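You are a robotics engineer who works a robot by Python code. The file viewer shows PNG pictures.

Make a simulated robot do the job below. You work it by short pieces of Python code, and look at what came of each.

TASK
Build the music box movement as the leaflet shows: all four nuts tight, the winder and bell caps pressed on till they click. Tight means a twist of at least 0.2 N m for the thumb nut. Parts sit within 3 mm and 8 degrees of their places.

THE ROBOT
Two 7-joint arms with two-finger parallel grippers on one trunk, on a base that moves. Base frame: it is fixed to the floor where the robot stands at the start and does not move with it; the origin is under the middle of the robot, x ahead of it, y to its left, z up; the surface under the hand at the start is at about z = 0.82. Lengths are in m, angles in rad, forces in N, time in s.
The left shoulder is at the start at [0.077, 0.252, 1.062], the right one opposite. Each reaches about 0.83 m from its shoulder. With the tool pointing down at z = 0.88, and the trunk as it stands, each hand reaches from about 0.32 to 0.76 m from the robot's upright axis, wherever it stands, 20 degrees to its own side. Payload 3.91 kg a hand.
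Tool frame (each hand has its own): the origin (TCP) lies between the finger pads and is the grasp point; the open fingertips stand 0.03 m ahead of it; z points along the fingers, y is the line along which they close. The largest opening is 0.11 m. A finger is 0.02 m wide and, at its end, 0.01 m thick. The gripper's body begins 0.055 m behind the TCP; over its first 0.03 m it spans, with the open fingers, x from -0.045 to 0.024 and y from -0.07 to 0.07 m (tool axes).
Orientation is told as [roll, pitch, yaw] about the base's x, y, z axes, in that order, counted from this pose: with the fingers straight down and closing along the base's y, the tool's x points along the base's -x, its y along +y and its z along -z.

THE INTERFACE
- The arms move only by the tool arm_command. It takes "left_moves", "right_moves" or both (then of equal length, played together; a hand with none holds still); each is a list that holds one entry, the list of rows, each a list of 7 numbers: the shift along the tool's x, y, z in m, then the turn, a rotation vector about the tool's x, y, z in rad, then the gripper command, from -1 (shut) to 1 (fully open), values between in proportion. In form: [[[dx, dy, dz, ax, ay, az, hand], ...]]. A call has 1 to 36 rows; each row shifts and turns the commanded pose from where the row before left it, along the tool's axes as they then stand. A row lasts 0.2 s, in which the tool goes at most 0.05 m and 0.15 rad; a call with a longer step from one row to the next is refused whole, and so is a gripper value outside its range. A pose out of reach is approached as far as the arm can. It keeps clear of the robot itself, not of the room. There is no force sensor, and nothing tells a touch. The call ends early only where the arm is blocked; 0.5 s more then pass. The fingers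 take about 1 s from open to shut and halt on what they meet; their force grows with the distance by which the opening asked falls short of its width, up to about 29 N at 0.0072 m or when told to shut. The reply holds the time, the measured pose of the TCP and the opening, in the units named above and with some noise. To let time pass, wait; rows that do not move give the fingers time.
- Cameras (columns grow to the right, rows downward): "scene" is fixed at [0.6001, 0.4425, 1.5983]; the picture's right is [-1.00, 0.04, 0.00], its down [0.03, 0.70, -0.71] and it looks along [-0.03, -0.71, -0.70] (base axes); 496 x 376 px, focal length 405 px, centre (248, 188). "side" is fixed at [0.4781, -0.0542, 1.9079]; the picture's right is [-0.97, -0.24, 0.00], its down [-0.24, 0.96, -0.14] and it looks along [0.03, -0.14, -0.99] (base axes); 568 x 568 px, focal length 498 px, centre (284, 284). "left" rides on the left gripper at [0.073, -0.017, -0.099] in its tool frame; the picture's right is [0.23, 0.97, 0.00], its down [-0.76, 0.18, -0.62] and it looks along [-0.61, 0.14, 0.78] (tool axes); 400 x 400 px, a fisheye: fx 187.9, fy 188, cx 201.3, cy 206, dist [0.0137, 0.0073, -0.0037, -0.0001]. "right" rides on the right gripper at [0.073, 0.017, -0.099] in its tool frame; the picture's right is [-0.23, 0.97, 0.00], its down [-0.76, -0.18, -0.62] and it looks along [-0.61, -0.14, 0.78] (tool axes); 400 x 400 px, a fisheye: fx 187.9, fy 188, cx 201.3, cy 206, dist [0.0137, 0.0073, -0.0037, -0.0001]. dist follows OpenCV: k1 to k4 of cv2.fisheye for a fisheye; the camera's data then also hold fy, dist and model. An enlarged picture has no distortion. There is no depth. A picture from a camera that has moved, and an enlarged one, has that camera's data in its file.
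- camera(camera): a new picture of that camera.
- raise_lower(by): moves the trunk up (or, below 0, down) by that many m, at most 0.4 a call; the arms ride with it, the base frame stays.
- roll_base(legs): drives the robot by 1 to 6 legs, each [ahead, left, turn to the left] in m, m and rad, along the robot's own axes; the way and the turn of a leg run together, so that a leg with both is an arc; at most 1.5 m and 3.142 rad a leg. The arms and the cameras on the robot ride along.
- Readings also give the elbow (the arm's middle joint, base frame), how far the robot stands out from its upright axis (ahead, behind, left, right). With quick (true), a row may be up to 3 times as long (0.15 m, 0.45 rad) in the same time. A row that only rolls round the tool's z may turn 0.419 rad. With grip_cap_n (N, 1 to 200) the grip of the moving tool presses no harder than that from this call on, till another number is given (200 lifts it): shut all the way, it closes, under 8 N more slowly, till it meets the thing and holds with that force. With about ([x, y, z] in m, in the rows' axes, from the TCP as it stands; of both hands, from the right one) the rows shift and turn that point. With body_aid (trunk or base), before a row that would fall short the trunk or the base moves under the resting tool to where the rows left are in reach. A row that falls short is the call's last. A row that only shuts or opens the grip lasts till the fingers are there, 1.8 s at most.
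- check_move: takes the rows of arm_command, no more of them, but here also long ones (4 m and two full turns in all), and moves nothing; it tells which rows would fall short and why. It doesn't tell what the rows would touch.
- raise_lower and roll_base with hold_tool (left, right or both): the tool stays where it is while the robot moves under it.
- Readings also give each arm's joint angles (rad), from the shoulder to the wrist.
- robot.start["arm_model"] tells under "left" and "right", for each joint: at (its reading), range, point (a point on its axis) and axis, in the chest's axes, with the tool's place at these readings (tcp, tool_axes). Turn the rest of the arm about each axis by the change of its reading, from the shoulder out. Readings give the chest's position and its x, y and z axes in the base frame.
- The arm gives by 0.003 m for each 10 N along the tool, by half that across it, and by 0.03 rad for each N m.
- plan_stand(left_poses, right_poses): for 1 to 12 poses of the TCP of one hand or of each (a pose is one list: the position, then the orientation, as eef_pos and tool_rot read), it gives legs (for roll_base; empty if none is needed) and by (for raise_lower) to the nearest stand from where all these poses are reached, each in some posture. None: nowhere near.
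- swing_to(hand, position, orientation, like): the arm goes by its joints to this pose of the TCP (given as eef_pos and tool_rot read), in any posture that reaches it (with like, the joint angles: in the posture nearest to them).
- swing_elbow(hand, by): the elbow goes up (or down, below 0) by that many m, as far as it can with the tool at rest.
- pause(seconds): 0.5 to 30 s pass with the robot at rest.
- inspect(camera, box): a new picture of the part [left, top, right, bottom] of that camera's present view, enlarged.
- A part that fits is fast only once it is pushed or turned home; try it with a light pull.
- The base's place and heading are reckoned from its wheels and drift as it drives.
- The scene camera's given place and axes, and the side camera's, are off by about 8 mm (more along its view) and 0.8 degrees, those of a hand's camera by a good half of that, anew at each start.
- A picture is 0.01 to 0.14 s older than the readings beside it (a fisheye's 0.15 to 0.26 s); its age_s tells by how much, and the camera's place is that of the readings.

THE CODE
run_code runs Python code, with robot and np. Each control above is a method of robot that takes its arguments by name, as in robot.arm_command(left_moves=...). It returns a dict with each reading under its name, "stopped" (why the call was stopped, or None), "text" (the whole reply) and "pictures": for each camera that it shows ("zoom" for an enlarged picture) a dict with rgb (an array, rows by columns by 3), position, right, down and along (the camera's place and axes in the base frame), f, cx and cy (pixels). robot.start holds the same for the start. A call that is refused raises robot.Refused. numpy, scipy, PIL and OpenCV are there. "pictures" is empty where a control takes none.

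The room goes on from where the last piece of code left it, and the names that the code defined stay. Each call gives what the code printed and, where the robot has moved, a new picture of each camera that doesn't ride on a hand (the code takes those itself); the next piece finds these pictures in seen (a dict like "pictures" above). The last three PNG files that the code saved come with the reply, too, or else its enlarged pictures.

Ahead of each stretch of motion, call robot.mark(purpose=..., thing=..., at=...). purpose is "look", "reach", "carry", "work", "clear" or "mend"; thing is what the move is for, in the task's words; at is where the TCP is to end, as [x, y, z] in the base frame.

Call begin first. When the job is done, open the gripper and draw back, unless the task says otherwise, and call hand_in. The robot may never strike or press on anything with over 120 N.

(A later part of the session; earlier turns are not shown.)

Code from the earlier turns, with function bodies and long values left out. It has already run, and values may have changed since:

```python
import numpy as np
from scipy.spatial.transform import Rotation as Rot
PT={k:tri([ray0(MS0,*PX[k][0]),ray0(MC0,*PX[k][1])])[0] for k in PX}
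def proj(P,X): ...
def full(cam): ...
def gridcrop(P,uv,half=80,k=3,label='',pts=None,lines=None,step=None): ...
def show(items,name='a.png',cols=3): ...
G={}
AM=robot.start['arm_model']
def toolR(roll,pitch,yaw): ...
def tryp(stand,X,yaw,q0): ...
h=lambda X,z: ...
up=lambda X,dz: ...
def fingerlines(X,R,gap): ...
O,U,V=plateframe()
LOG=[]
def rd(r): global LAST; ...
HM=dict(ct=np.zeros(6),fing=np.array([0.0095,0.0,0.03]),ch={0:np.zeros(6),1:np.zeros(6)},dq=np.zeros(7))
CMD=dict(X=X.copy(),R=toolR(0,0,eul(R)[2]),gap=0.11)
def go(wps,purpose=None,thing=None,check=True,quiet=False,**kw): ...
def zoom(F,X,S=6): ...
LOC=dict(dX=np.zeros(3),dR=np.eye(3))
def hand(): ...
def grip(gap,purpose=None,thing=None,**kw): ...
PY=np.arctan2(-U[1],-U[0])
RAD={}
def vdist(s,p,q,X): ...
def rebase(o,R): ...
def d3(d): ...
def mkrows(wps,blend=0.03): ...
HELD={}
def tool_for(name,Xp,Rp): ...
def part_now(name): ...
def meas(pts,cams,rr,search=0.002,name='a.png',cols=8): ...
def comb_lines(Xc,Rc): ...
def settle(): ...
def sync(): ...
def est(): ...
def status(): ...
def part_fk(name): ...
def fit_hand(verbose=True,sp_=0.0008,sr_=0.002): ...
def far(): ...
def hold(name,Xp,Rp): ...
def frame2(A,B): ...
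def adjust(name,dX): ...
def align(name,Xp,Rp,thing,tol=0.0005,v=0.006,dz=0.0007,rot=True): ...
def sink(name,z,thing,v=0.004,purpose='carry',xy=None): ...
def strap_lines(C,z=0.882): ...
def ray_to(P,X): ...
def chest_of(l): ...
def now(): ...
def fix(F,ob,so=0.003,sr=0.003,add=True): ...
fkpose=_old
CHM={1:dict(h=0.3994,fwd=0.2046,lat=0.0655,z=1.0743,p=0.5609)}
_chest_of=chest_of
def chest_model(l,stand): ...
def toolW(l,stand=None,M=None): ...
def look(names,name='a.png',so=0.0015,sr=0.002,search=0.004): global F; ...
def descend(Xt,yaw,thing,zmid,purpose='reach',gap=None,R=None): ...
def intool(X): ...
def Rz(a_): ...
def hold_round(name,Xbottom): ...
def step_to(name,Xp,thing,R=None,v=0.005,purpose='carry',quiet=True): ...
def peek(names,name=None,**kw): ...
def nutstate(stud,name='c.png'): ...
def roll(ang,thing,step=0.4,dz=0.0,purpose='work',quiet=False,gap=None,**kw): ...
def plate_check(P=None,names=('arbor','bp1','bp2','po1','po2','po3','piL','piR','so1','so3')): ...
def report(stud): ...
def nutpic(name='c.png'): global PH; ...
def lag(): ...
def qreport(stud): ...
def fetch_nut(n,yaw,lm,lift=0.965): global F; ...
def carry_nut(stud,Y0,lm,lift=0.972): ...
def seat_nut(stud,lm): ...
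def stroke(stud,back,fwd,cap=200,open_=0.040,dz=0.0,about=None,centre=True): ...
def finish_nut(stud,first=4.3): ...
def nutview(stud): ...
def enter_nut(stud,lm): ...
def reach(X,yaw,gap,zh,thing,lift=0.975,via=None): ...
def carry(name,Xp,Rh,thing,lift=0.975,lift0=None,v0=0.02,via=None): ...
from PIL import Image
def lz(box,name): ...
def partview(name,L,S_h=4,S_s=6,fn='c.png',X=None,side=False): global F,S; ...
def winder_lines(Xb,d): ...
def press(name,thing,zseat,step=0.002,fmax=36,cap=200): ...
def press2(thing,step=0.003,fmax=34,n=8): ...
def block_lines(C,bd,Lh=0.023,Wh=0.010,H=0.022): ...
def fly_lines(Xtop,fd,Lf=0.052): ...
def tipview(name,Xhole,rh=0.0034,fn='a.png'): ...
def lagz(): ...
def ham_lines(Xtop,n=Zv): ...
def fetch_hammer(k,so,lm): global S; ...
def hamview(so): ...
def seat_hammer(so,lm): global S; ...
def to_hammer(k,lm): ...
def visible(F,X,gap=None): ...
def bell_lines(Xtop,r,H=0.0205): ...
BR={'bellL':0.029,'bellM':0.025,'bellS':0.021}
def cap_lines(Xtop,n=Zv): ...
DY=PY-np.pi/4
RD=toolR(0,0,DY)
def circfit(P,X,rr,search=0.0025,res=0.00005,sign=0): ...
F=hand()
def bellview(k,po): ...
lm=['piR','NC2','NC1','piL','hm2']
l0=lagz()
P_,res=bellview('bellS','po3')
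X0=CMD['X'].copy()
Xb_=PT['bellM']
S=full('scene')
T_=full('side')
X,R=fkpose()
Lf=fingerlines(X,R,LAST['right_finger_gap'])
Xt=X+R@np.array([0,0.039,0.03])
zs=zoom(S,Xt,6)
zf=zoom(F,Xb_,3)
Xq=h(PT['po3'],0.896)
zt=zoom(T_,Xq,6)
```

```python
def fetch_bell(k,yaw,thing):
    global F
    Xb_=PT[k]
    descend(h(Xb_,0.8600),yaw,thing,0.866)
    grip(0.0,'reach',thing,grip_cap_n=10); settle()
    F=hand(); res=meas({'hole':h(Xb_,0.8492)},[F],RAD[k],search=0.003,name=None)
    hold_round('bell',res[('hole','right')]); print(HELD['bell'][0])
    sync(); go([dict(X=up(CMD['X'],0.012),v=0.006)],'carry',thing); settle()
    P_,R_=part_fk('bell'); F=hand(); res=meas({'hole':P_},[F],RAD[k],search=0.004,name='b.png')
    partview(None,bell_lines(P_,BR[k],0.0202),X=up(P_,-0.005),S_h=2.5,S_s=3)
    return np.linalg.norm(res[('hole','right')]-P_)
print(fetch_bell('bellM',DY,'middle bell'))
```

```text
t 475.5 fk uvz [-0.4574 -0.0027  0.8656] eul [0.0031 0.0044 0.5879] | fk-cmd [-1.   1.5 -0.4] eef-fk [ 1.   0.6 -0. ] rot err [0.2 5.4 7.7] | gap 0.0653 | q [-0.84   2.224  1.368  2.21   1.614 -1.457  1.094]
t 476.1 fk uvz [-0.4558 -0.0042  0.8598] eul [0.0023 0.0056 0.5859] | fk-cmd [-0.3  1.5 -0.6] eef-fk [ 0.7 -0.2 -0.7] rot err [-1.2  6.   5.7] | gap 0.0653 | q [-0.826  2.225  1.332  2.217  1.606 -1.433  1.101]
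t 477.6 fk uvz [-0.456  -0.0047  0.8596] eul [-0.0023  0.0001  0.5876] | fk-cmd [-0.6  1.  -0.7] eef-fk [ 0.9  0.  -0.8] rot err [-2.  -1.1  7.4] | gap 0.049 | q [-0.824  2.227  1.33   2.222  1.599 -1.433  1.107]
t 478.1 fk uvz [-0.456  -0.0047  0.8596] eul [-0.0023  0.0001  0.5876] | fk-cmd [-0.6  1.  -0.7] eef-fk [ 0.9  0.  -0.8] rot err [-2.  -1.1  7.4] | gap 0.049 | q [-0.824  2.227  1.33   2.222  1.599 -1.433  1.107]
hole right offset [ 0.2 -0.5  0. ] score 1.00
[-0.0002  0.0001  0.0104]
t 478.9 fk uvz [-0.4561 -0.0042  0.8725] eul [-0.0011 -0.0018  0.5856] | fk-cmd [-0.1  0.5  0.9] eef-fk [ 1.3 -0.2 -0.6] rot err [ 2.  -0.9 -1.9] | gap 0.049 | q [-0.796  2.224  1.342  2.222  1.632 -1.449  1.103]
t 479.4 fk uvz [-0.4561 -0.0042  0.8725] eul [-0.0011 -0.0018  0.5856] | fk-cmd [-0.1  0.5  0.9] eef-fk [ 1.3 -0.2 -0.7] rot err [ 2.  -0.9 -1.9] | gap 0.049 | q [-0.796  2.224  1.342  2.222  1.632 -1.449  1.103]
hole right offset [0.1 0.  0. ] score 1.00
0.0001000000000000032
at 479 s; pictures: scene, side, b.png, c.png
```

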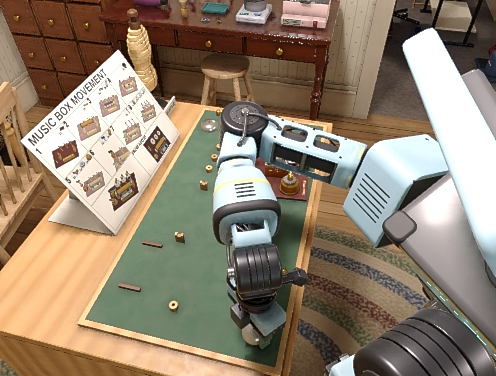

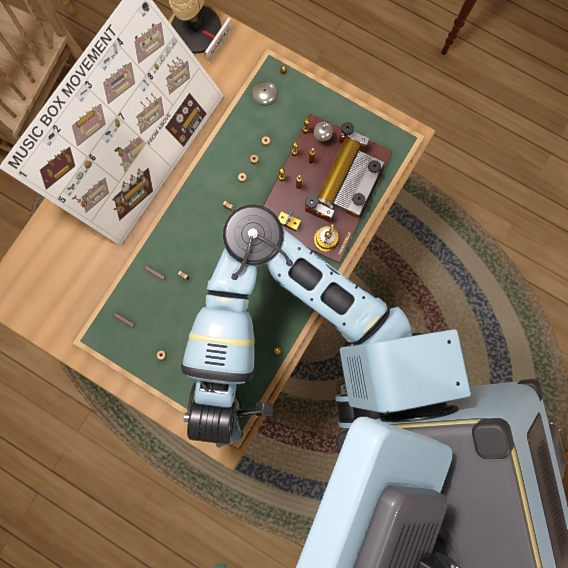

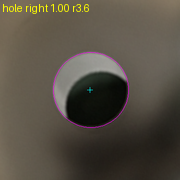

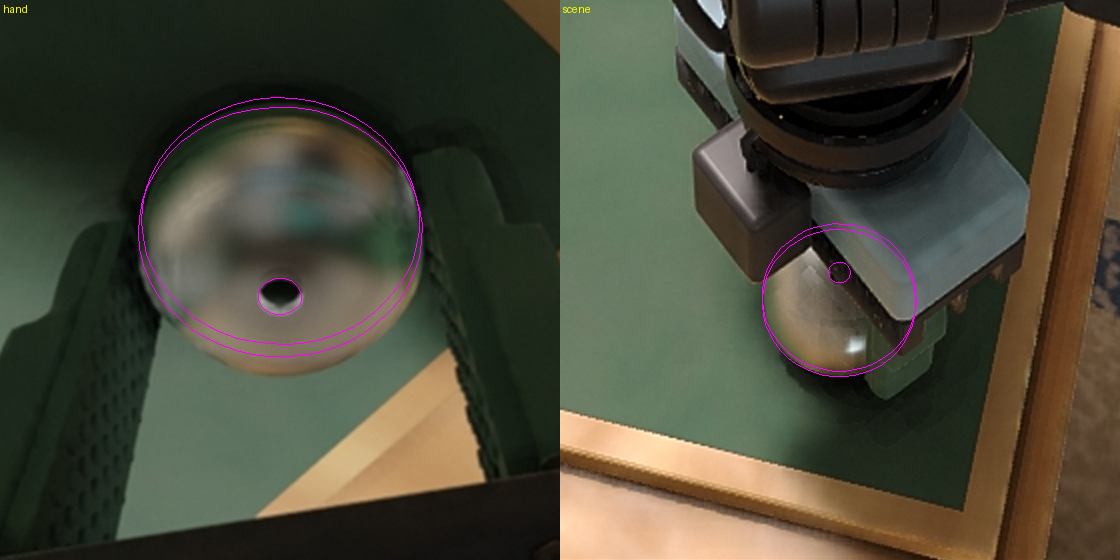

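```python
LOC['dX']=np.array([0,-0.0005,0.0005]); LOC['dR']=np.eye(3); sync()
carry('bell',up(PT['po2'],0.012),RD,'middle bell',lift=0.963,lift0=0.004,v0=0.02)
lm=['NR','piR','NC2','NC1','po1','hm1','hm3','NL','piL']
ob=look(lm,name='b.png'); S=full('scene'); P_,res=bellview('bellM','po2'); print('err',d3(res.get('hole',P_)-PT['po2']))
```

```text
t 484.1 fk uvz [0.1033 0.0634 0.9312] eul [-0.0017 -0.0008  0.5777] | fk-cmd [ 1.2 -2.6  1.6] eef-fk [-0.2 -1.2 -1.6] rot err [-1.  -1.6 -2.5] | gap 0.049 | q [-0.829  0.949  1.702  1.695  1.494 -1.859 -0.691]
['piR', 'NC1', 'hm3', 'NL', 'piL']
FIX n=5 uvz [0.1029 0.0635 0.9314] eul [-0.004  -0.0021  0.5777] true-fk [-0.3  0.1  0.2] LOC [0.2 0.2 0.7]
hole right offset [-0.   0.1  0. ] score 1.00
hole scene offset [-2.3  0.2  0. ] score 1.00
  hole tri [0.1023 0.0642 0.9197] pred [0.1028 0.0636 0.921 ] err 0.21
err [ 0.5 -1.8 12.5]
at 484 s; pictures: scene, side, b.png, a.png, c.png
```

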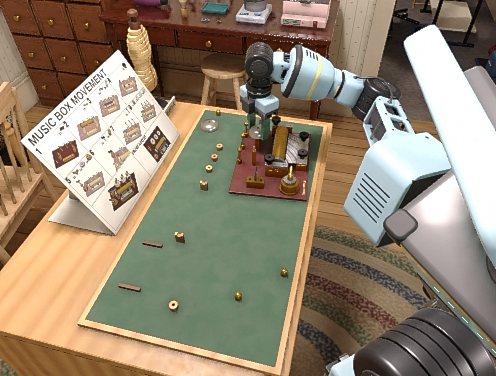

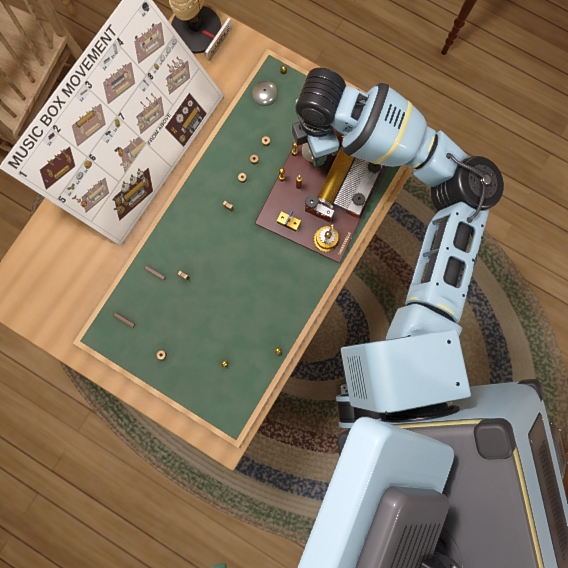

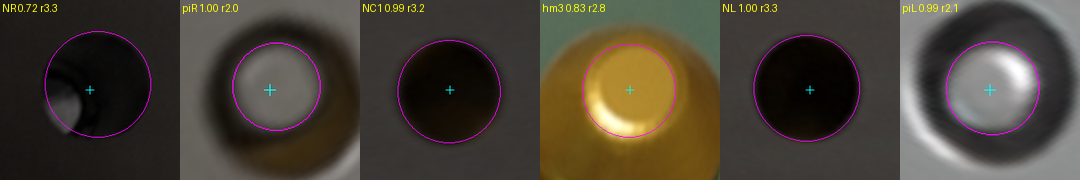

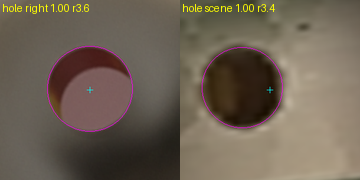

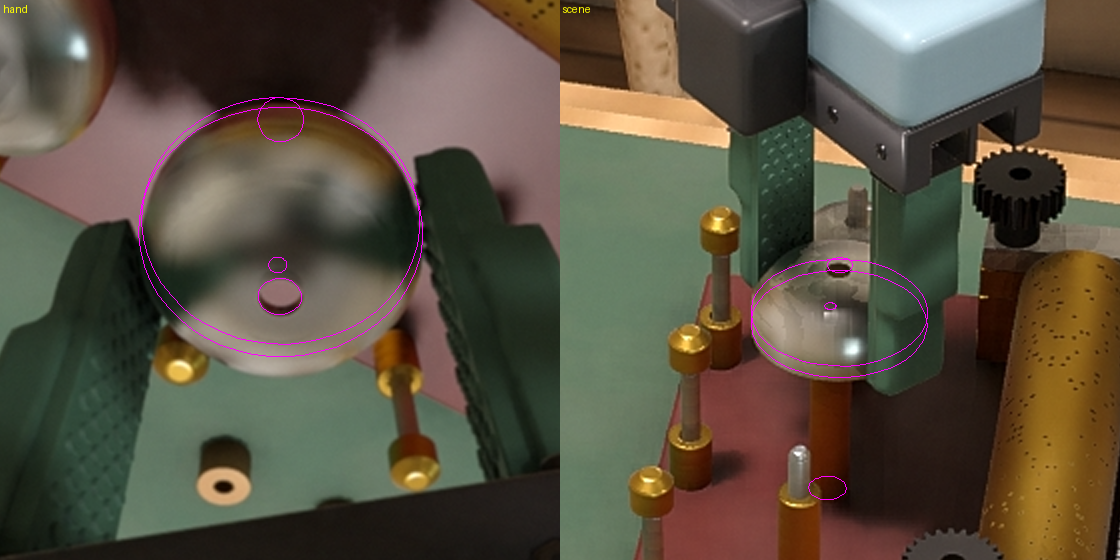

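```python
def seat_bell(k,po,R,thing,lm):
    global S,P_,res
    adjust('bell',res['hole']-P_)
    step_to('bell',up(PT[po],0.0056),thing,R=R,v=0.004); settle()
    ob=peek(lm); S=full('scene'); P_,res=bellview(k,po); e=res.get('hole',P_)-PT[po]; print('err',d3(e))
    if 'hole' not in res or np.linalg.norm(e[:2])>0.0011: return False
    return lower_bell(k,po,thing,lm)
def lower_bell(k,po,thing,lm):
    global S,P_,res
    adjust('bell',res['hole']-P_); l0=lagz()
    sink('bell',0.9045,thing,v=0.003,xy=PT[po])
    if lagz()-l0<0.0018: sink('bell',0.8966,thing,v=0.004,xy=PT[po])
    settle(); ob=peek(lm); S=full('scene'); P_,res=bellview(k,po); print('err',d3(res.get('hole',P_)-PT[po])); return True
lm=['piR','NC1','hm3','NL','piL','NC2']
print(seat_bell('bellM','po2',RD,'middle bell',lm))
```

```text
t 485.3 fk uvz [0.1014 0.0648 0.9245] eul [-0.002  -0.0031  0.5792] | fk-cmd [-1.1 -0.6  0.1] eef-fk [-0.8  1.   0.3] rot err [ 0.  -3.7 -1. ] | gap 0.049 | q [-0.822  0.948  1.679  1.698  1.491 -1.843 -0.689]
['piR', 'NC1', 'hm3', 'NL', 'piL']
FIX n=5 uvz [0.1017 0.0647 0.9247] eul [-0.0045 -0.0035  0.5776] true-fk [ 0.3 -0.1  0.2] LOC [0.4 0.1 0.9]
hole right offset [-0.   0.2  0. ] score 0.99
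hole scene offset [-0.2 -0.3  0. ] score 1.00
  hole tri [0.101  0.0654 0.913 ] pred [0.101  0.0654 0.913 ] err 0.22
err [-0.8 -0.6  5.8]
t 486.2 fk uvz [0.1028 0.0663 0.9157] eul [-0.0065 -0.0022  0.5775] | fk-cmd [-0.2  0.4 -0.3] eef-fk [ 0.6 -1.8 -0.2] rot err [-4.2 -5.4 -2.7] | gap 0.049 | q [-0.817  0.946  1.651  1.695  1.482 -1.819 -0.693]
part [0.1022 0.067  0.904 ]
t 486.9 fk uvz [0.1028 0.0653 0.9088] eul [-0.0056 -0.0021  0.5789] | fk-cmd [0.2 0.1 0.2] eef-fk [ 0.7 -1.3 -0.4] rot err [-3.5 -4.8 -1.3] | gap 0.049 | q [-0.812  0.939  1.63   1.7    1.478 -1.803 -0.695]
part [0.1022 0.066  0.8971]
t 487.4 fk uvz [0.1028 0.0653 0.9087] eul [-0.0056 -0.0021  0.5789] | fk-cmd [0.2 0.1 0.2] eef-fk [ 0.7 -1.3 -0.2] rot err [-3.5 -4.8 -1.3] | gap 0.049 | q [-0.812  0.939  1.63   1.7    1.478 -1.803 -0.695]
['piR', 'NC1', 'hm3', 'piL']
FIX n=4 uvz [0.1029 0.065  0.909 ] eul [-0.0055 -0.0048  0.5772] true-fk [ 0.1 -0.3  0.2] LOC [ 0.5 -0.2  1.1]
hole right offset [-0.   0.2  0. ] score 0.80
hole scene offset [-0.2 -0.1  0. ] score 0.76
  hole tri [0.1022 0.0658 0.8972] pred [0.1022 0.0657 0.8973] err 0.13
err [ 0.3 -0.2 -9.9]
True
at 487 s; pictures: scene, side, a.png, c.png
```

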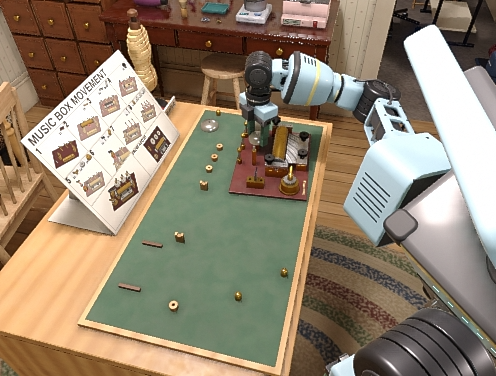

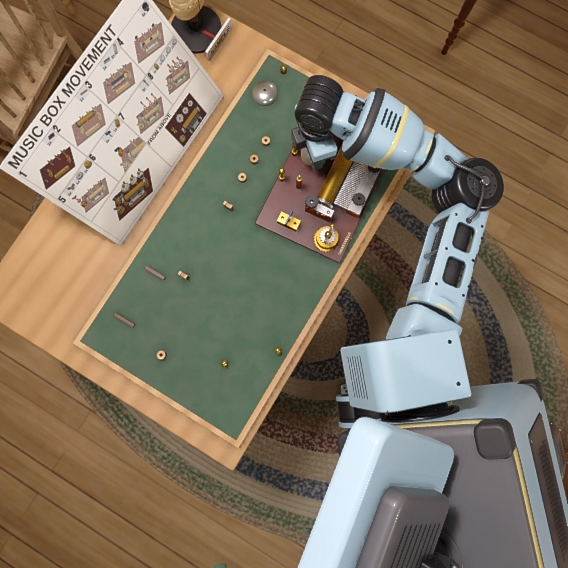

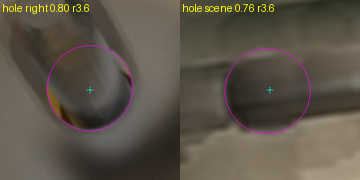

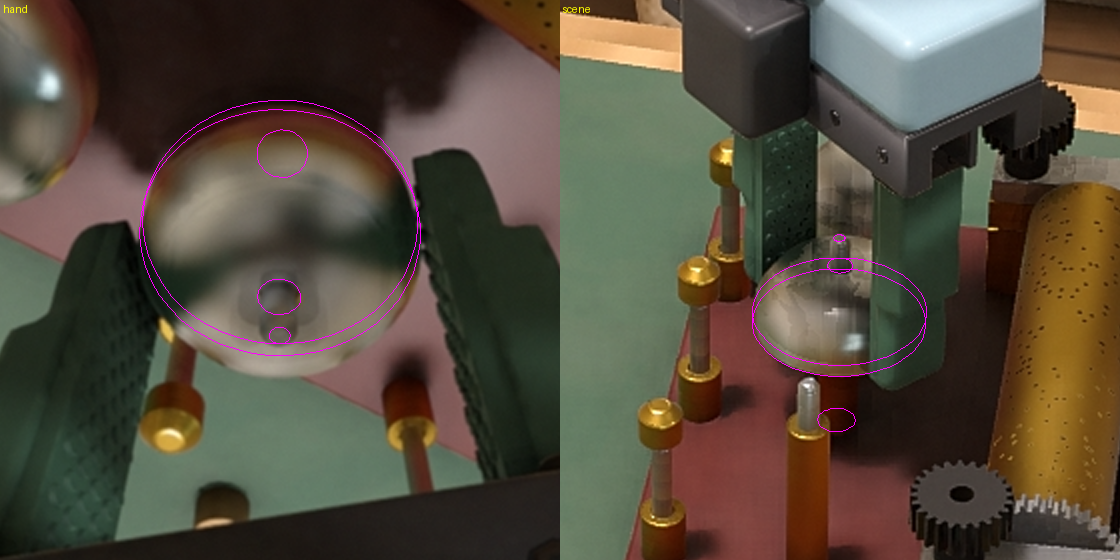

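```python
S=full('scene'); T_=full('side')
LY=PY+np.pi/4; RL=toolR(0,0,LY)
poses=[[*h(PT['bellL'],0.86),0,0,LY],[*h(PT['po1'],0.908),0,0,LY],[*h(G['cap1'],0.862),0,0,PY],[*h(G['cap2'],0.862),0,0,PY],[*h(G['cap3'],0.862),0,0,PY],[*h(PT['po1'],0.97),0,0,PY],[*h(PT['po3'],0.93),0,0,PY],[*h(G['cap1'],0.96),0,0,PY]]
poses=[[float(x) for x in p] for p in poses]
r=robot.plan_stand(right_poses=poses); print(r['text'][:600])
def walk2(stand,seq,q,X,yaw):
    for name,Xt,yt in seq:
        n=int(max(np.linalg.norm(Xt-X)/0.04,abs(yt-yaw)/0.2))+1
        for i in range(1,n+1): q,e,el=tryp(stand,X+(Xt-X)*i/n,yaw+(yt-yaw)*i/n,q)
        X,yaw=Xt,yt; print('%8s'%name,np.round(q,2),'e %.1f'%(e*1000),'elbow',np.round(el,2))
print(np.round(AM['right']['range'],2))
st=(0.105-0.05,0.115-0.18,0.3985)
walk2(st,[('start',h(PT['po2'],0.96),DY),('bellL',h(PT['bellL'],0.86),LY),('po1',h(PT['po1'],0.908),LY),('cap1',h(G['cap1'],0.862),PY),('po1',h(PT['po1'],0.93),PY),('cap2',h(G['cap2'],0.862),PY),('po2',h(PT['po2'],0.93),PY),('cap3',h(G['cap3'],0.862),PY),('po3',h(PT['po3'],0.93),PY)],np.array(LAST['right_joint angles']),h(PT['po2'],0.95),DY)
Image.fromarray(T_['rgb']).resize((1136,1136),Image.LANCZOS).save('a.png')
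```

```text
legs: [[-0.075, -0.225, 0.0]]
by: 0.0
[[-1.15  2.97]
 [-0.4   2.57]
 [-2.57  2.57]
 [ 0.03  2.51]
 [-2.86  2.86]
 [-2.01  2.01]
 [-3.    3.  ]]
   start [-0.78  1.19  1.7   2.07  1.66 -1.92 -0.06] e 0.0 elbow [ 0.26 -0.6   1.04]
   bellL [-0.88  1.5   1.42  1.19  1.57 -1.54 -2.2 ] e 0.0 elbow [ 0.36 -0.57  1.06]
     po1 [-0.82  1.28  1.54  2.18  1.61 -1.73 -1.44] e 0.0 elbow [ 0.29 -0.6   1.05]
    cap1 [-0.86  1.45  1.42  1.05  1.56 -1.56 -1.61] e 0.1 elbow [ 0.35 -0.58  1.06]
     po1 [-0.78  1.29  1.59  2.17  1.65 -1.8  -0.64] e 0.1 elbow [ 0.3  -0.59  1.05]
    cap2 [-0.95  2.52  1.47  1.75  1.6  -1.49  0.16] e 0.1 elbow [ 0.56 -0.31  1.08]
     po2 [-0.76  1.16  1.6   2.09  1.61 -1.84 -0.86] e 0.1 elbow [ 0.25 -0.6   1.04]
    cap3 [-0.91  2.37  1.43  2.21  1.58 -1.47  0.46] e 0.1 elbow [ 0.55 -0.36  1.08]
     po3 [-0.75  1.07  1.62  1.98  1.57 -1.87 -1.06] e 0.1 elbow [ 0.23 -0.6   1.03]
at 487 s; pictures: scene, side, a.png
```

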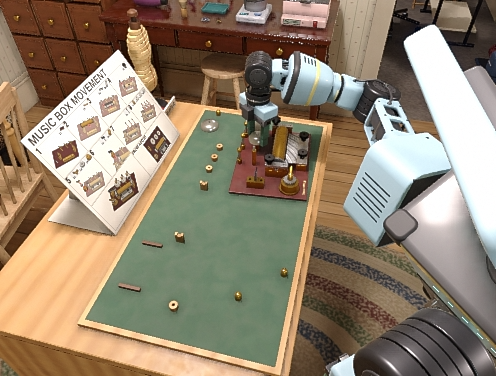

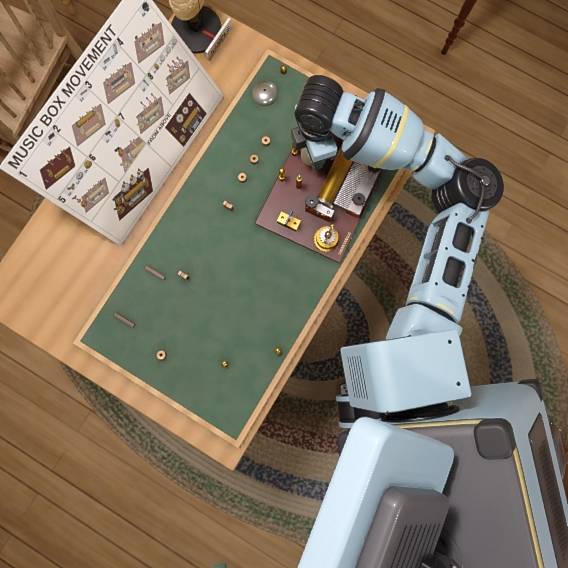

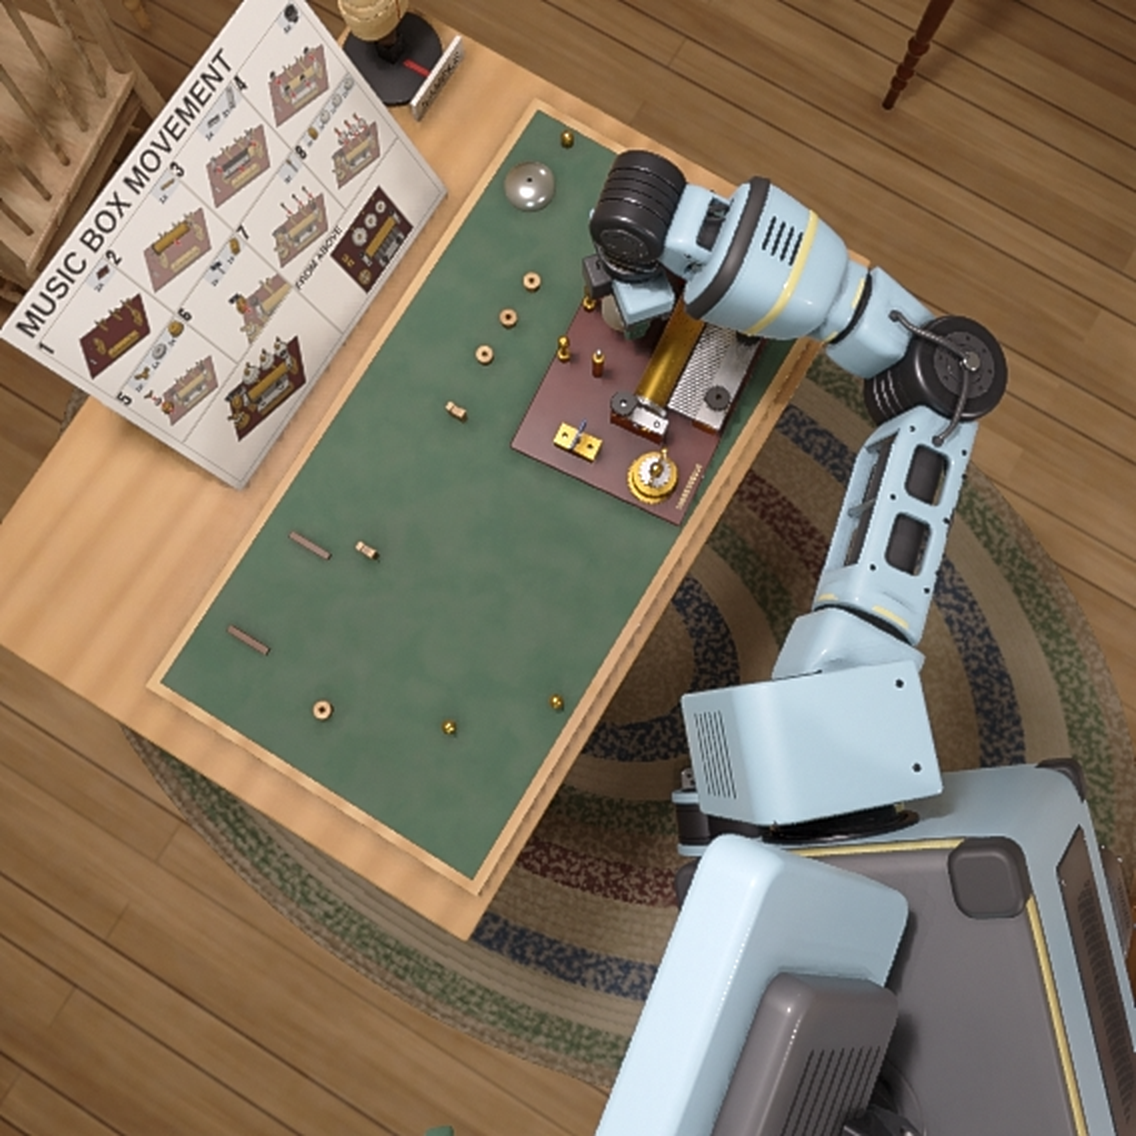

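```python
seq=[('start',h(PT['po2'],0.96),DY),('bellL',h(PT['bellL'],0.86),LY),('po1',h(PT['po1'],0.908),LY),('cap1up',h(G['cap1'],0.96),PY),('cap1',h(G['cap1'],0.862),PY),('po1',h(PT['po1'],0.93),PY),('po1up',h(PT['po1'],0.975),PY),('cap2',h(G['cap2'],0.862),PY),('po2',h(PT['po2'],0.93),PY),('cap3',h(G['cap3'],0.862),PY),('po3',h(PT['po3'],0.93),PY)]
for st in [(0.105-0.04,0.115-0.16,0.3985)]:
    print(st); walk2(st,seq,np.array(LAST['right_joint angles']),h(PT['po2'],0.95),DY)
d=np.array([-0.04,-0.16]); hh=0.3985; leg=[float(d@[np.cos(hh),np.sin(hh)]),float(d@[-np.sin(hh),np.cos(hh)]),0.0]; print(leg)
import collections
print([ (round(l['time_s'],1),l['chest position'],l['robot x, y, heading']) for l in LOG[-6:]])
```

```text
(0.065, -0.045, 0.3985)
   start [-0.78  1.14  1.72  2.05  1.65 -1.93 -0.13] e 0.2 elbow [ 0.25 -0.58  1.04]
   bellL [-0.87  1.48  1.42  1.16  1.57 -1.55 -2.26] e 0.0 elbow [ 0.36 -0.56  1.06]
     po1 [-0.81  1.21  1.55  2.18  1.61 -1.74 -1.5 ] e 0.0 elbow [ 0.28 -0.58  1.04]
  cap1up [-0.81  1.5   1.75  0.94  1.33 -1.86 -1.71] e 0.1 elbow [ 0.37 -0.55  1.07]
    cap1 [-0.94  1.45  1.48  0.99  1.57 -1.55 -1.67] e 0.1 elbow [ 0.35 -0.56  1.06]
     po1 [-0.87  1.23  1.66  2.17  1.66 -1.78 -0.71] e 0.1 elbow [ 0.28 -0.58  1.05]
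   po1up [-0.82  1.27  1.78  2.13  1.73 -1.92 -0.69] e 0.0 elbow [ 0.3  -0.58  1.05]
    cap2 [-1.03  2.46  1.57  1.83  1.55 -1.56  0.18] e 0.1 elbow [ 0.56 -0.31  1.06]
     po2 [-0.91  1.1   1.7   2.07  1.64 -1.78 -0.93] e 0.1 elbow [ 0.24 -0.58  1.05]
    cap3 [-1.02  2.3   1.55  2.28  1.55 -1.55  0.47] e 0.1 elbow [ 0.55 -0.36  1.06]
     po3 [-0.91  1.02  1.7   1.96  1.61 -1.79 -1.13] e 0.1 elbow [ 0.22 -0.58  1.05]
[-0.09895157352258545, -0.1319416010870126, 0.0]
[(484.1, [0.1629, 0.1398, 1.0754], [0.1082, 0.1209, 0.404]), (484.8, [0.1628, 0.1398, 1.0754], [0.1082, 0.1209, 0.404]), (485.3, [0.1628, 0.1398, 1.0754], [0.1082, 0.1209, 0.404]), (486.2, [0.1628, 0.1398, 1.0754], [0.1082, 0.121, 0.404]), (486.9, [0.1628, 0.1398, 1.0754], [0.1082, 0.1209, 0.404]), (487.4, [0.1628, 0.1398, 1.0754], [0.1082, 0.1209, 0.404])]
at 487 s; pictures: none, as the robot has not moved
```

```python
sync(); grip(0.056,'clear','middle bell')
go([dict(X=h(CMD['X'],0.957),v=0.025)],'clear','middle bell')
before=dict(LAST); Xbefore=fkpose()[0]
robot.mark(purpose='reach',thing='large bell',at=[round(float(a),4) for a in CMD['X']])
r=rd(robot.roll_base(legs=[leg],hold_tool='right')); print(r['text'])
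```

```text
t 488.0 fk uvz [0.1029 0.065  0.909 ] eul [-0.0055 -0.0048  0.5772] | fk-cmd [-0.  0. -0.] eef-fk [ 0. -0.  0.] rot err [-0.  0. -0.] | gap 0.0561 | q [-0.812  0.939  1.63   1.7    1.478 -1.803 -0.695]
t 488.9 fk uvz [0.1014 0.0669 0.9566] eul [-0.0062 -0.0064  0.5753] | fk-cmd [-1.5  1.9 -0.4] eef-fk [ 0.2  0.4 -0.5] rot err [ 0.3 -1.7 -1.9] | gap 0.0561 | q [-0.829  0.983  1.773  1.672  1.499 -1.93  -0.686]
time_s: 492.8
left_eef_pos: [0.4401, 0.1766, 1.1213]
left_tool_rot: [0.0, 0.0, 0.399]
left_finger_gap: 0.11
left_joint angles: [2.442, 0.333, -1.196, 1.695, -1.187, 1.986, -1.641]
left_elbow: [0.2894, 0.4112, 1.1776]
right_eef_pos: [0.529, -0.4818, 0.9585]
right_tool_rot: [-0.003, -0.001, 0.575]
right_finger_gap: 0.0561
right_joint angles: [-0.787, 1.131, 1.7, 2.058, 1.641, -1.909, -0.122]
right_elbow: [0.257, -0.5771, 1.0421]
trunk travel left (down, up): [-0.329, 0.185]
robot x, y, heading: [0.0712, -0.0444, 0.399]
stands out: [0.478, 0.311, 0.404, 0.642]
chest position: [0.1243, -0.0226, 1.0767]
chest axes: [[0.7815, 0.3296, -0.5298], [-0.3885, 0.9214, 0.0001], [0.4882, 0.2057, 0.8481]]
at 493 s; pictures: scene, side
```

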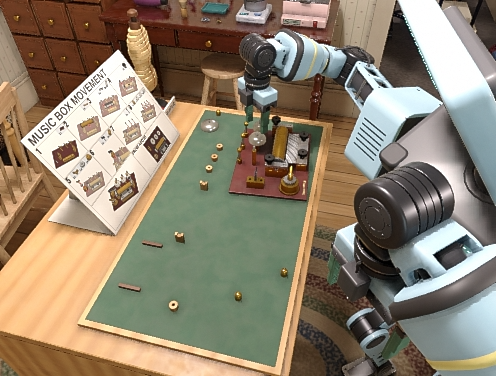

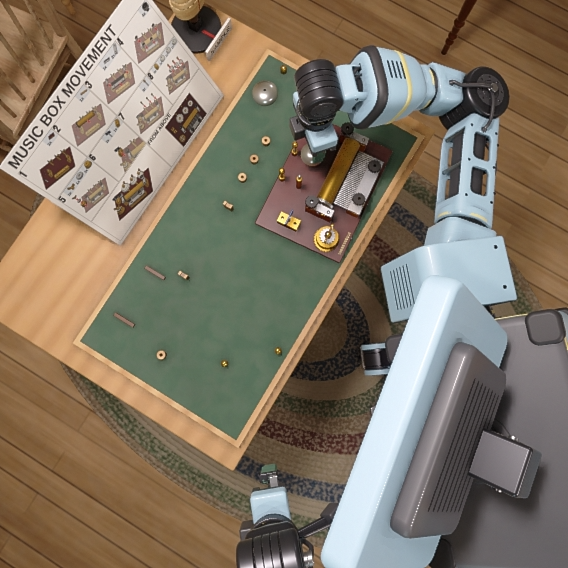

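```python
cp_,cr_=_chest_of(LAST); e_=Rot.from_matrix(cr_).as_euler('xyz'); print(e_)
hh=e_[2]; hv=np.array([np.cos(hh),np.sin(hh),0]); lv=np.array([-hv[1],hv[0],0])
CHM[2]=dict(h=hh,fwd=float(cp_@hv),lat=float(cp_@lv),z=float(cp_[2]),p=float(e_[1])); HM['ch'][2]=HM['ch'][1].copy(); STAND=2
far(); status()
lm=['NR','piR','NC2','NC1','po1','po2','po3','hm1','hm2','hm3','NL','piL']
ob=look(lm,name='b.png',so=0.006,sr=0.008,search=0.007)
ob=look(lm,name='b.png',so=0.002,sr=0.003,search=0.002)
print(np.round(Rot.from_matrix(LOC['dR']).as_rotvec()*1000,1))
for nm,wp in [('bellL',[dict(X=h(PT['bellL'],0.95),yaw=LY),dict(X=h(PT['bellL'],0.86)),dict(X=h(PT['bellL'],0.96)),dict(X=h(PT['po1'],0.96)),dict(X=h(PT['po1'],0.908))]),
              ('cap1',[dict(X=h(G['cap1'],0.96),yaw=PY),dict(X=h(G['cap1'],0.862))]),
              ('cap2',[dict(X=h(G['cap2'],0.96),yaw=PY),dict(X=h(G['cap2'],0.862))]),
              ('cap3',[dict(X=h(G['cap3'],0.96),yaw=PY),dict(X=h(G['cap3'],0.862))])]:
    rows,_=mkrows(wp); print(nm,len(rows),robot.check_move(right_moves=[rows])['text'][:300])
```

```text
[0.0002 0.5583 0.3991]
t 492.8 fk uvz [0.1029 0.0686 0.9564] eul [-0.0001 -0.0026  0.5775] | fk-cmd [0. 0. 0.] eef-fk [0.7 0.3 0.5] rot err [0. 0. 0.] | gap 0.0561 | q [-0.787  1.131  1.7    2.058  1.641 -1.909 -0.122]
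['piR', 'NC1', 'po3', 'hm1', 'hm2', 'hm3', 'NL', 'piL']
FIX n=8 uvz [0.0988 0.0674 0.9569] eul [-0.0085 -0.0051  0.5793] true-fk [-4.1 -1.2  0.5] LOC [-4.1 -1.2  0.5]
['piR', 'NC1', 'po3', 'hm1', 'hm2', 'hm3', 'NL', 'piL']
FIX n=8 uvz [0.0988 0.0673 0.957 ] eul [-0.0088 -0.0053  0.5791] true-fk [ 0. -0.  0.] LOC [-4.1 -1.2  0.5]
[-5.9 -7.1  1.5]
bellL 25 every row is in reach
cap1 9 every row is in reach
cap2 15 every row is in reach
cap3 14 every row is in reach
at 493 s; pictures: scene, side, b.png
```

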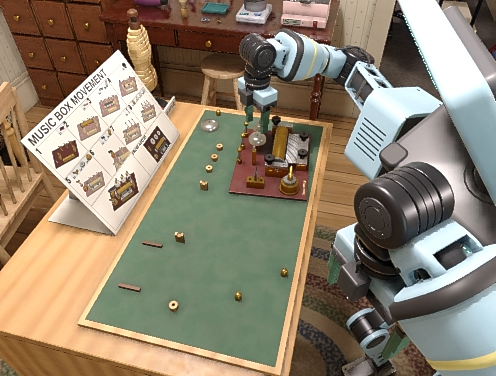

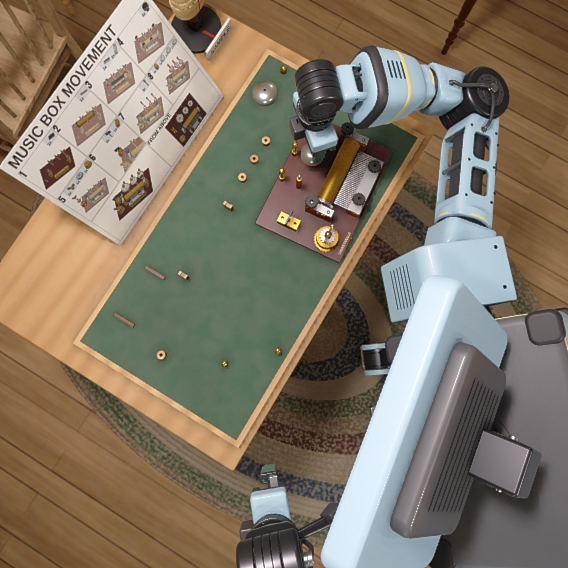

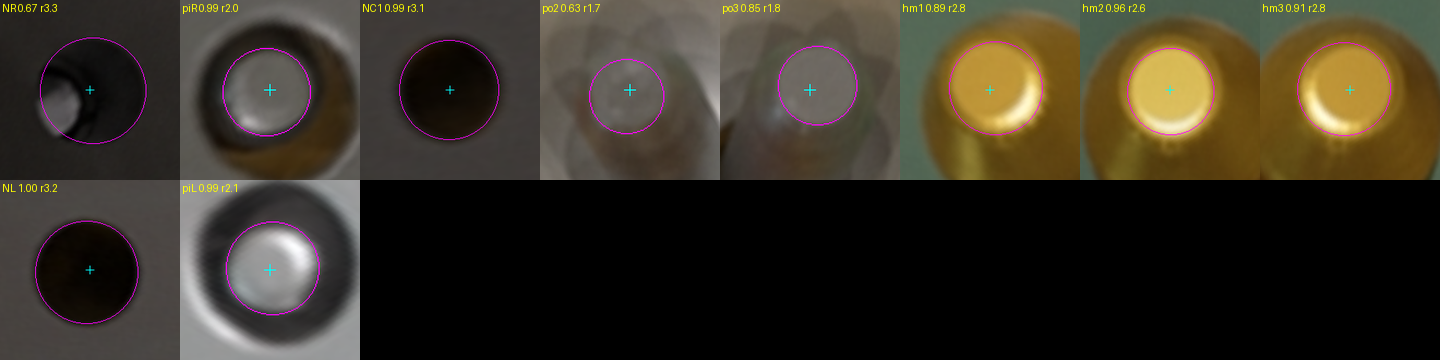

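```python
HM['ch'][2][:2]+=LOC['dX'][:2]
def far2():
    LOC['dX']=np.array([0,0,0.0006]); LOC['dR']=np.eye(3); sync()
far2(); status()
Xb_=PT['bellL']
go([dict(X=h(Xb_,0.953),yaw=LY,gap=0.074,b=0.02,w=0.145),dict(X=h(Xb_,0.888),v=0.025)],'reach','large bell',quiet=True); settle()
ob=look(['bellL','hm3','hm2'],name='b.png',so=0.003)
S=full('scene'); T_=full('side')
X,R=fkpose(); Lf=fingerlines(X,R,LAST['right_finger_gap']); Xt=X+R@np.array([0,0.0,0.03]); zs=zoom(S,Xt,6); zf=zoom(F,Xb_,2.5); Xq=h(PT['po2'],0.896); zt=zoom(T_,Xq,6)
show([gridcrop(zs,proj(zs,Xt),140,2,'scene',lines=Lf),gridcrop(zf,proj(zf,up(Xb_,-0.005)),140,2,'hand',lines=bell_lines(h(Xb_,0.8492),0.029,0.0202)),gridcrop(zt,proj(zt,Xq),140,2,'side',lines=bell_lines(Xq,0.025,0.0202))],'a.png',3)
```

```text
t 492.8 fk uvz [0.0988 0.0673 0.957 ] eul [-0.0001 -0.0026  0.5775] | fk-cmd [0. 0. 0.] eef-fk [ 0.   0.  -0.1] rot err [0. 0. 0.] | gap 0.0561 | q [-0.787  1.131  1.7    2.058  1.641 -1.909 -0.122]
t 496.6 fk uvz [0.2059 0.2301 0.8864] eul [0.0041 0.004  2.15  ] | fk-cmd [-0.2 -1.3 -1.6] eef-fk [ 0.4 -0.2  0.5] rot err [-5.6  1.2 -0.9] | gap 0.0741 | q [-0.81   1.47   1.443  1.169  1.515 -1.632 -2.251]
['bellL']
FIX n=1 uvz [0.2058 0.2306 0.8863] eul [0.0041 0.004  2.15  ] true-fk [-0.   0.5 -0.1] LOC [-0.   0.5  0.5]
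at 497 s; pictures: scene, side, b.png, a.png
```

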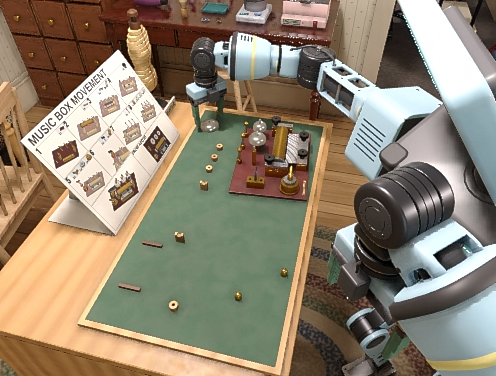

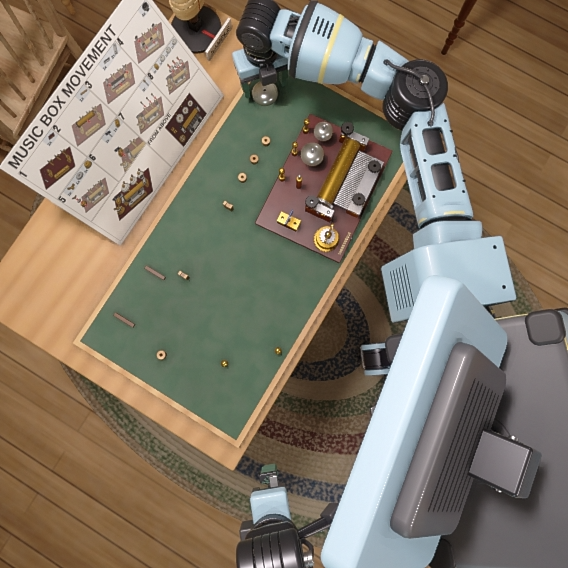

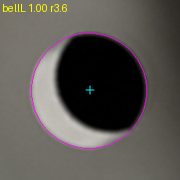

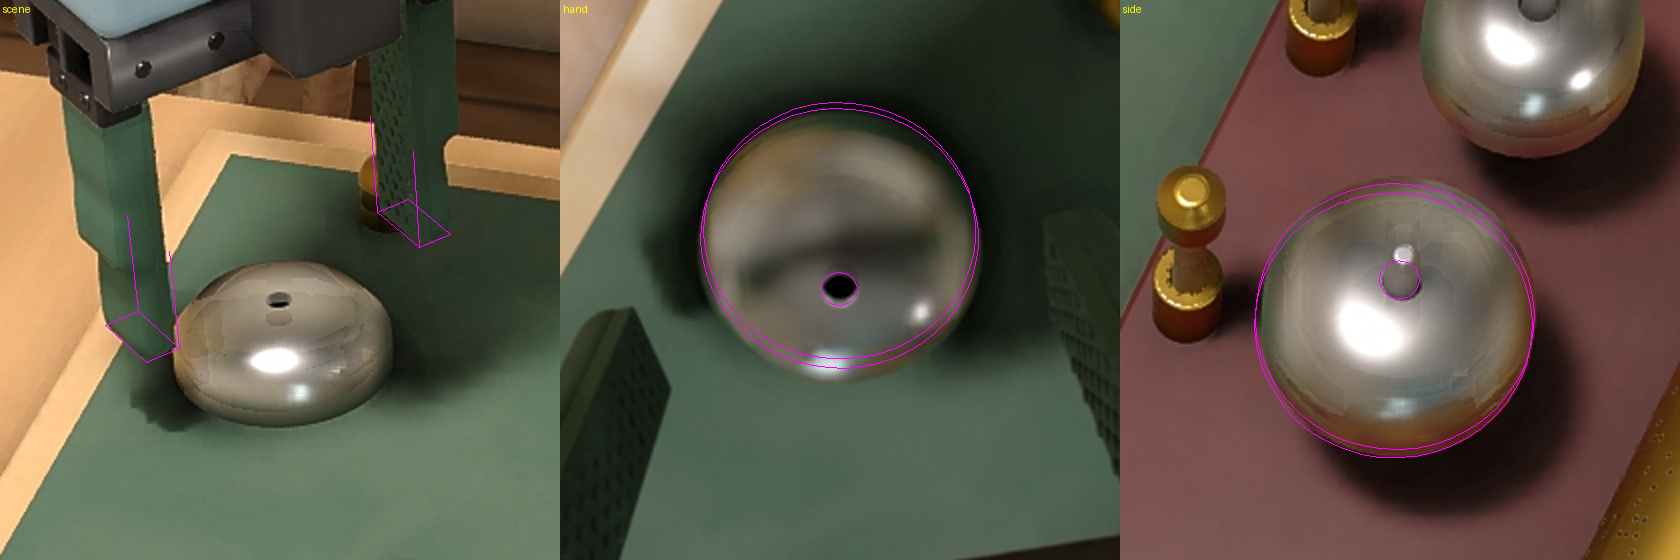

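```python
print(fetch_bell('bellL',LY,'large bell'))
```

```text
t 497.6 fk uvz [0.2066 0.2317 0.8657] eul [-0.0024 -0.003   2.1512] | fk-cmd [ 0.5  0.4 -0.3] eef-fk [-1.4  0.7 -0.3] rot err [ 3.9 -0.4  0.2] | gap 0.0741 | q [-0.827  1.473  1.388  1.154  1.555 -1.566 -2.262]
t 498.0 fk uvz [0.2066 0.2318 0.8606] eul [-0.0026 -0.0025  2.1493] | fk-cmd [1.  0.8 0.3] eef-fk [-1.5 -0.8  0.9] rot err [ 3.5 -0.8 -1.7] | gap 0.0741 | q [-0.831  1.473  1.375  1.154  1.562 -1.55  -2.26 ]
t 499.6 fk uvz [0.2066 0.2318 0.8608] eul [-0.0028 -0.0024  2.1493] | fk-cmd [1.  0.8 0.5] eef-fk [-1.5 -0.8  0.9] rot err [ 3.6 -1.  -1.7] | gap 0.0582 | q [-0.831  1.473  1.375  1.154  1.562 -1.55  -2.26 ]
t 500.1 fk uvz [0.2066 0.2318 0.8608] eul [-0.0028 -0.0024  2.1493] | fk-cmd [1.  0.8 0.5] eef-fk [-1.5 -0.8  0.9] rot err [ 3.6 -1.  -1.7] | gap 0.0582 | q [-0.831  1.473  1.375  1.154  1.562 -1.55  -2.26 ]
hole right offset [ 0.1 -0.   0. ] score 1.00
[-0.0006  0.0001  0.0116]
t 500.9 fk uvz [0.2056 0.2319 0.8714] eul [-0.0028 -0.0028  2.1501] | fk-cmd [-1.   0.1 -1.4] eef-fk [ 0.3 -0.3  0.5] rot err [0.4 0.2 0.8] | gap 0.0582 | q [-0.812  1.473  1.395  1.157  1.545 -1.585 -2.258]
t 501.4 fk uvz [0.2056 0.2319 0.8714] eul [-0.0028 -0.0029  2.1501] | fk-cmd [-1.   0.1 -1.4] eef-fk [ 0.4 -0.4  0.4] rot err [0.4 0.2 0.8] | gap 0.0582 | q [-0.812  1.473  1.395  1.157  1.545 -1.585 -2.258]
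hole right offset [-0.   0.1  0. ] score 1.00
0.0001000000000000032
at 501 s; pictures: scene, side, b.png, c.png
```

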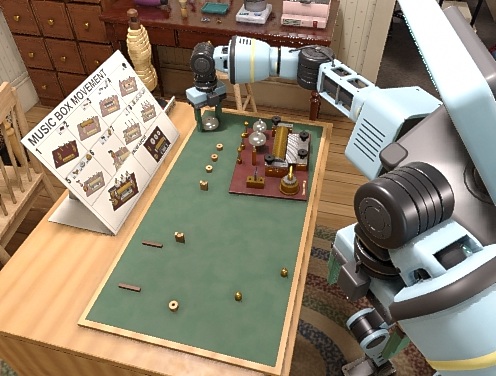

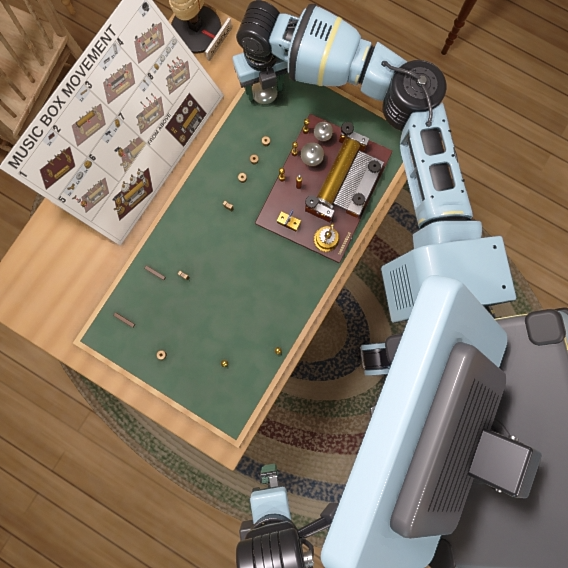

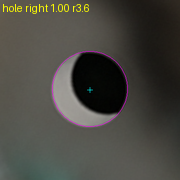

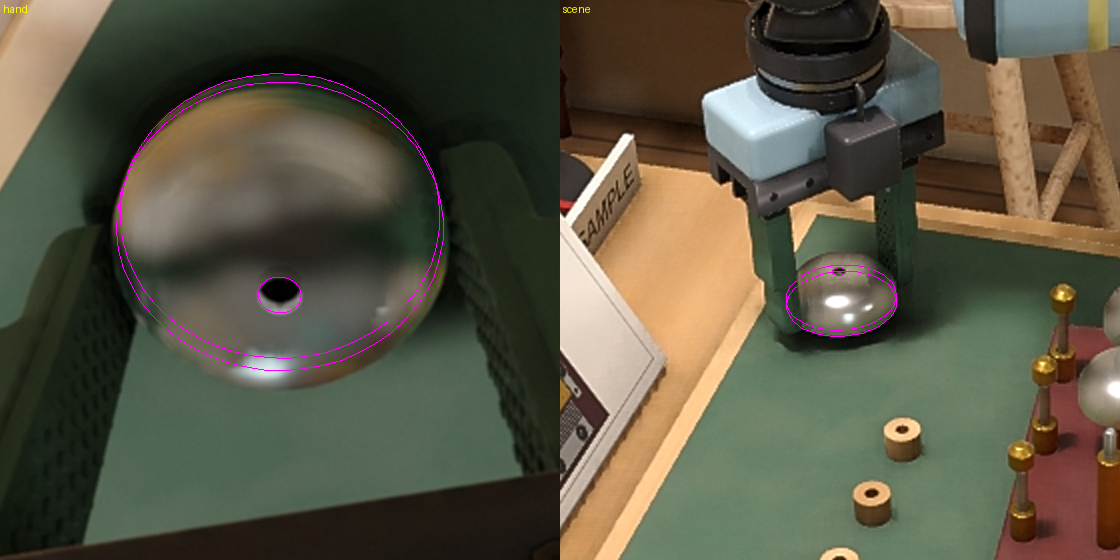

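```python
far2()
carry('bell',up(PT['po1'],0.012),RL,'large bell',lift=0.963,lift0=0.004,v0=0.02)
lm=['NR','piR','NC2','NC1','po2','po3','hm1','hm2','hm3','NL','piL','bk_1','bk_3']
ob=look(lm,name='b.png'); S=full('scene'); P_,res=bellview('bellL','po1'); print('err',d3(res.get('hole',P_)-PT['po1']))
```

```text
t 504.4 fk uvz [0.0375 0.0664 0.9324] eul [-0.0014 -0.0036  2.1516] | fk-cmd [ 0.2 -0.1  1.7] eef-fk [-1.   0.6  0.2] rot err [3.7 0.8 0.6] | gap 0.0582 | q [-0.639  1.22   1.494  2.164  1.621 -1.869 -1.494]
['NR', 'piR', 'NC2', 'po2', 'po3', 'hm1', 'hm2', 'bk_3']
FIX n=8 uvz [0.0384 0.0665 0.9324] eul [-0.0015 -0.003   2.1552] true-fk [0.9 0.1 0. ] LOC [0.9 0.1 0.6]
hole right offset [0.1 0.1 0. ] score 1.00
hole scene offset [-0.4  0.1  0. ] score 1.00
  hole tri [0.0379 0.0661 0.9206] pred [0.038  0.066  0.9208] err 0.10
err [ 1.   0.1 13.5]
at 504 s; pictures: scene, side, b.png, a.png, c.png
```

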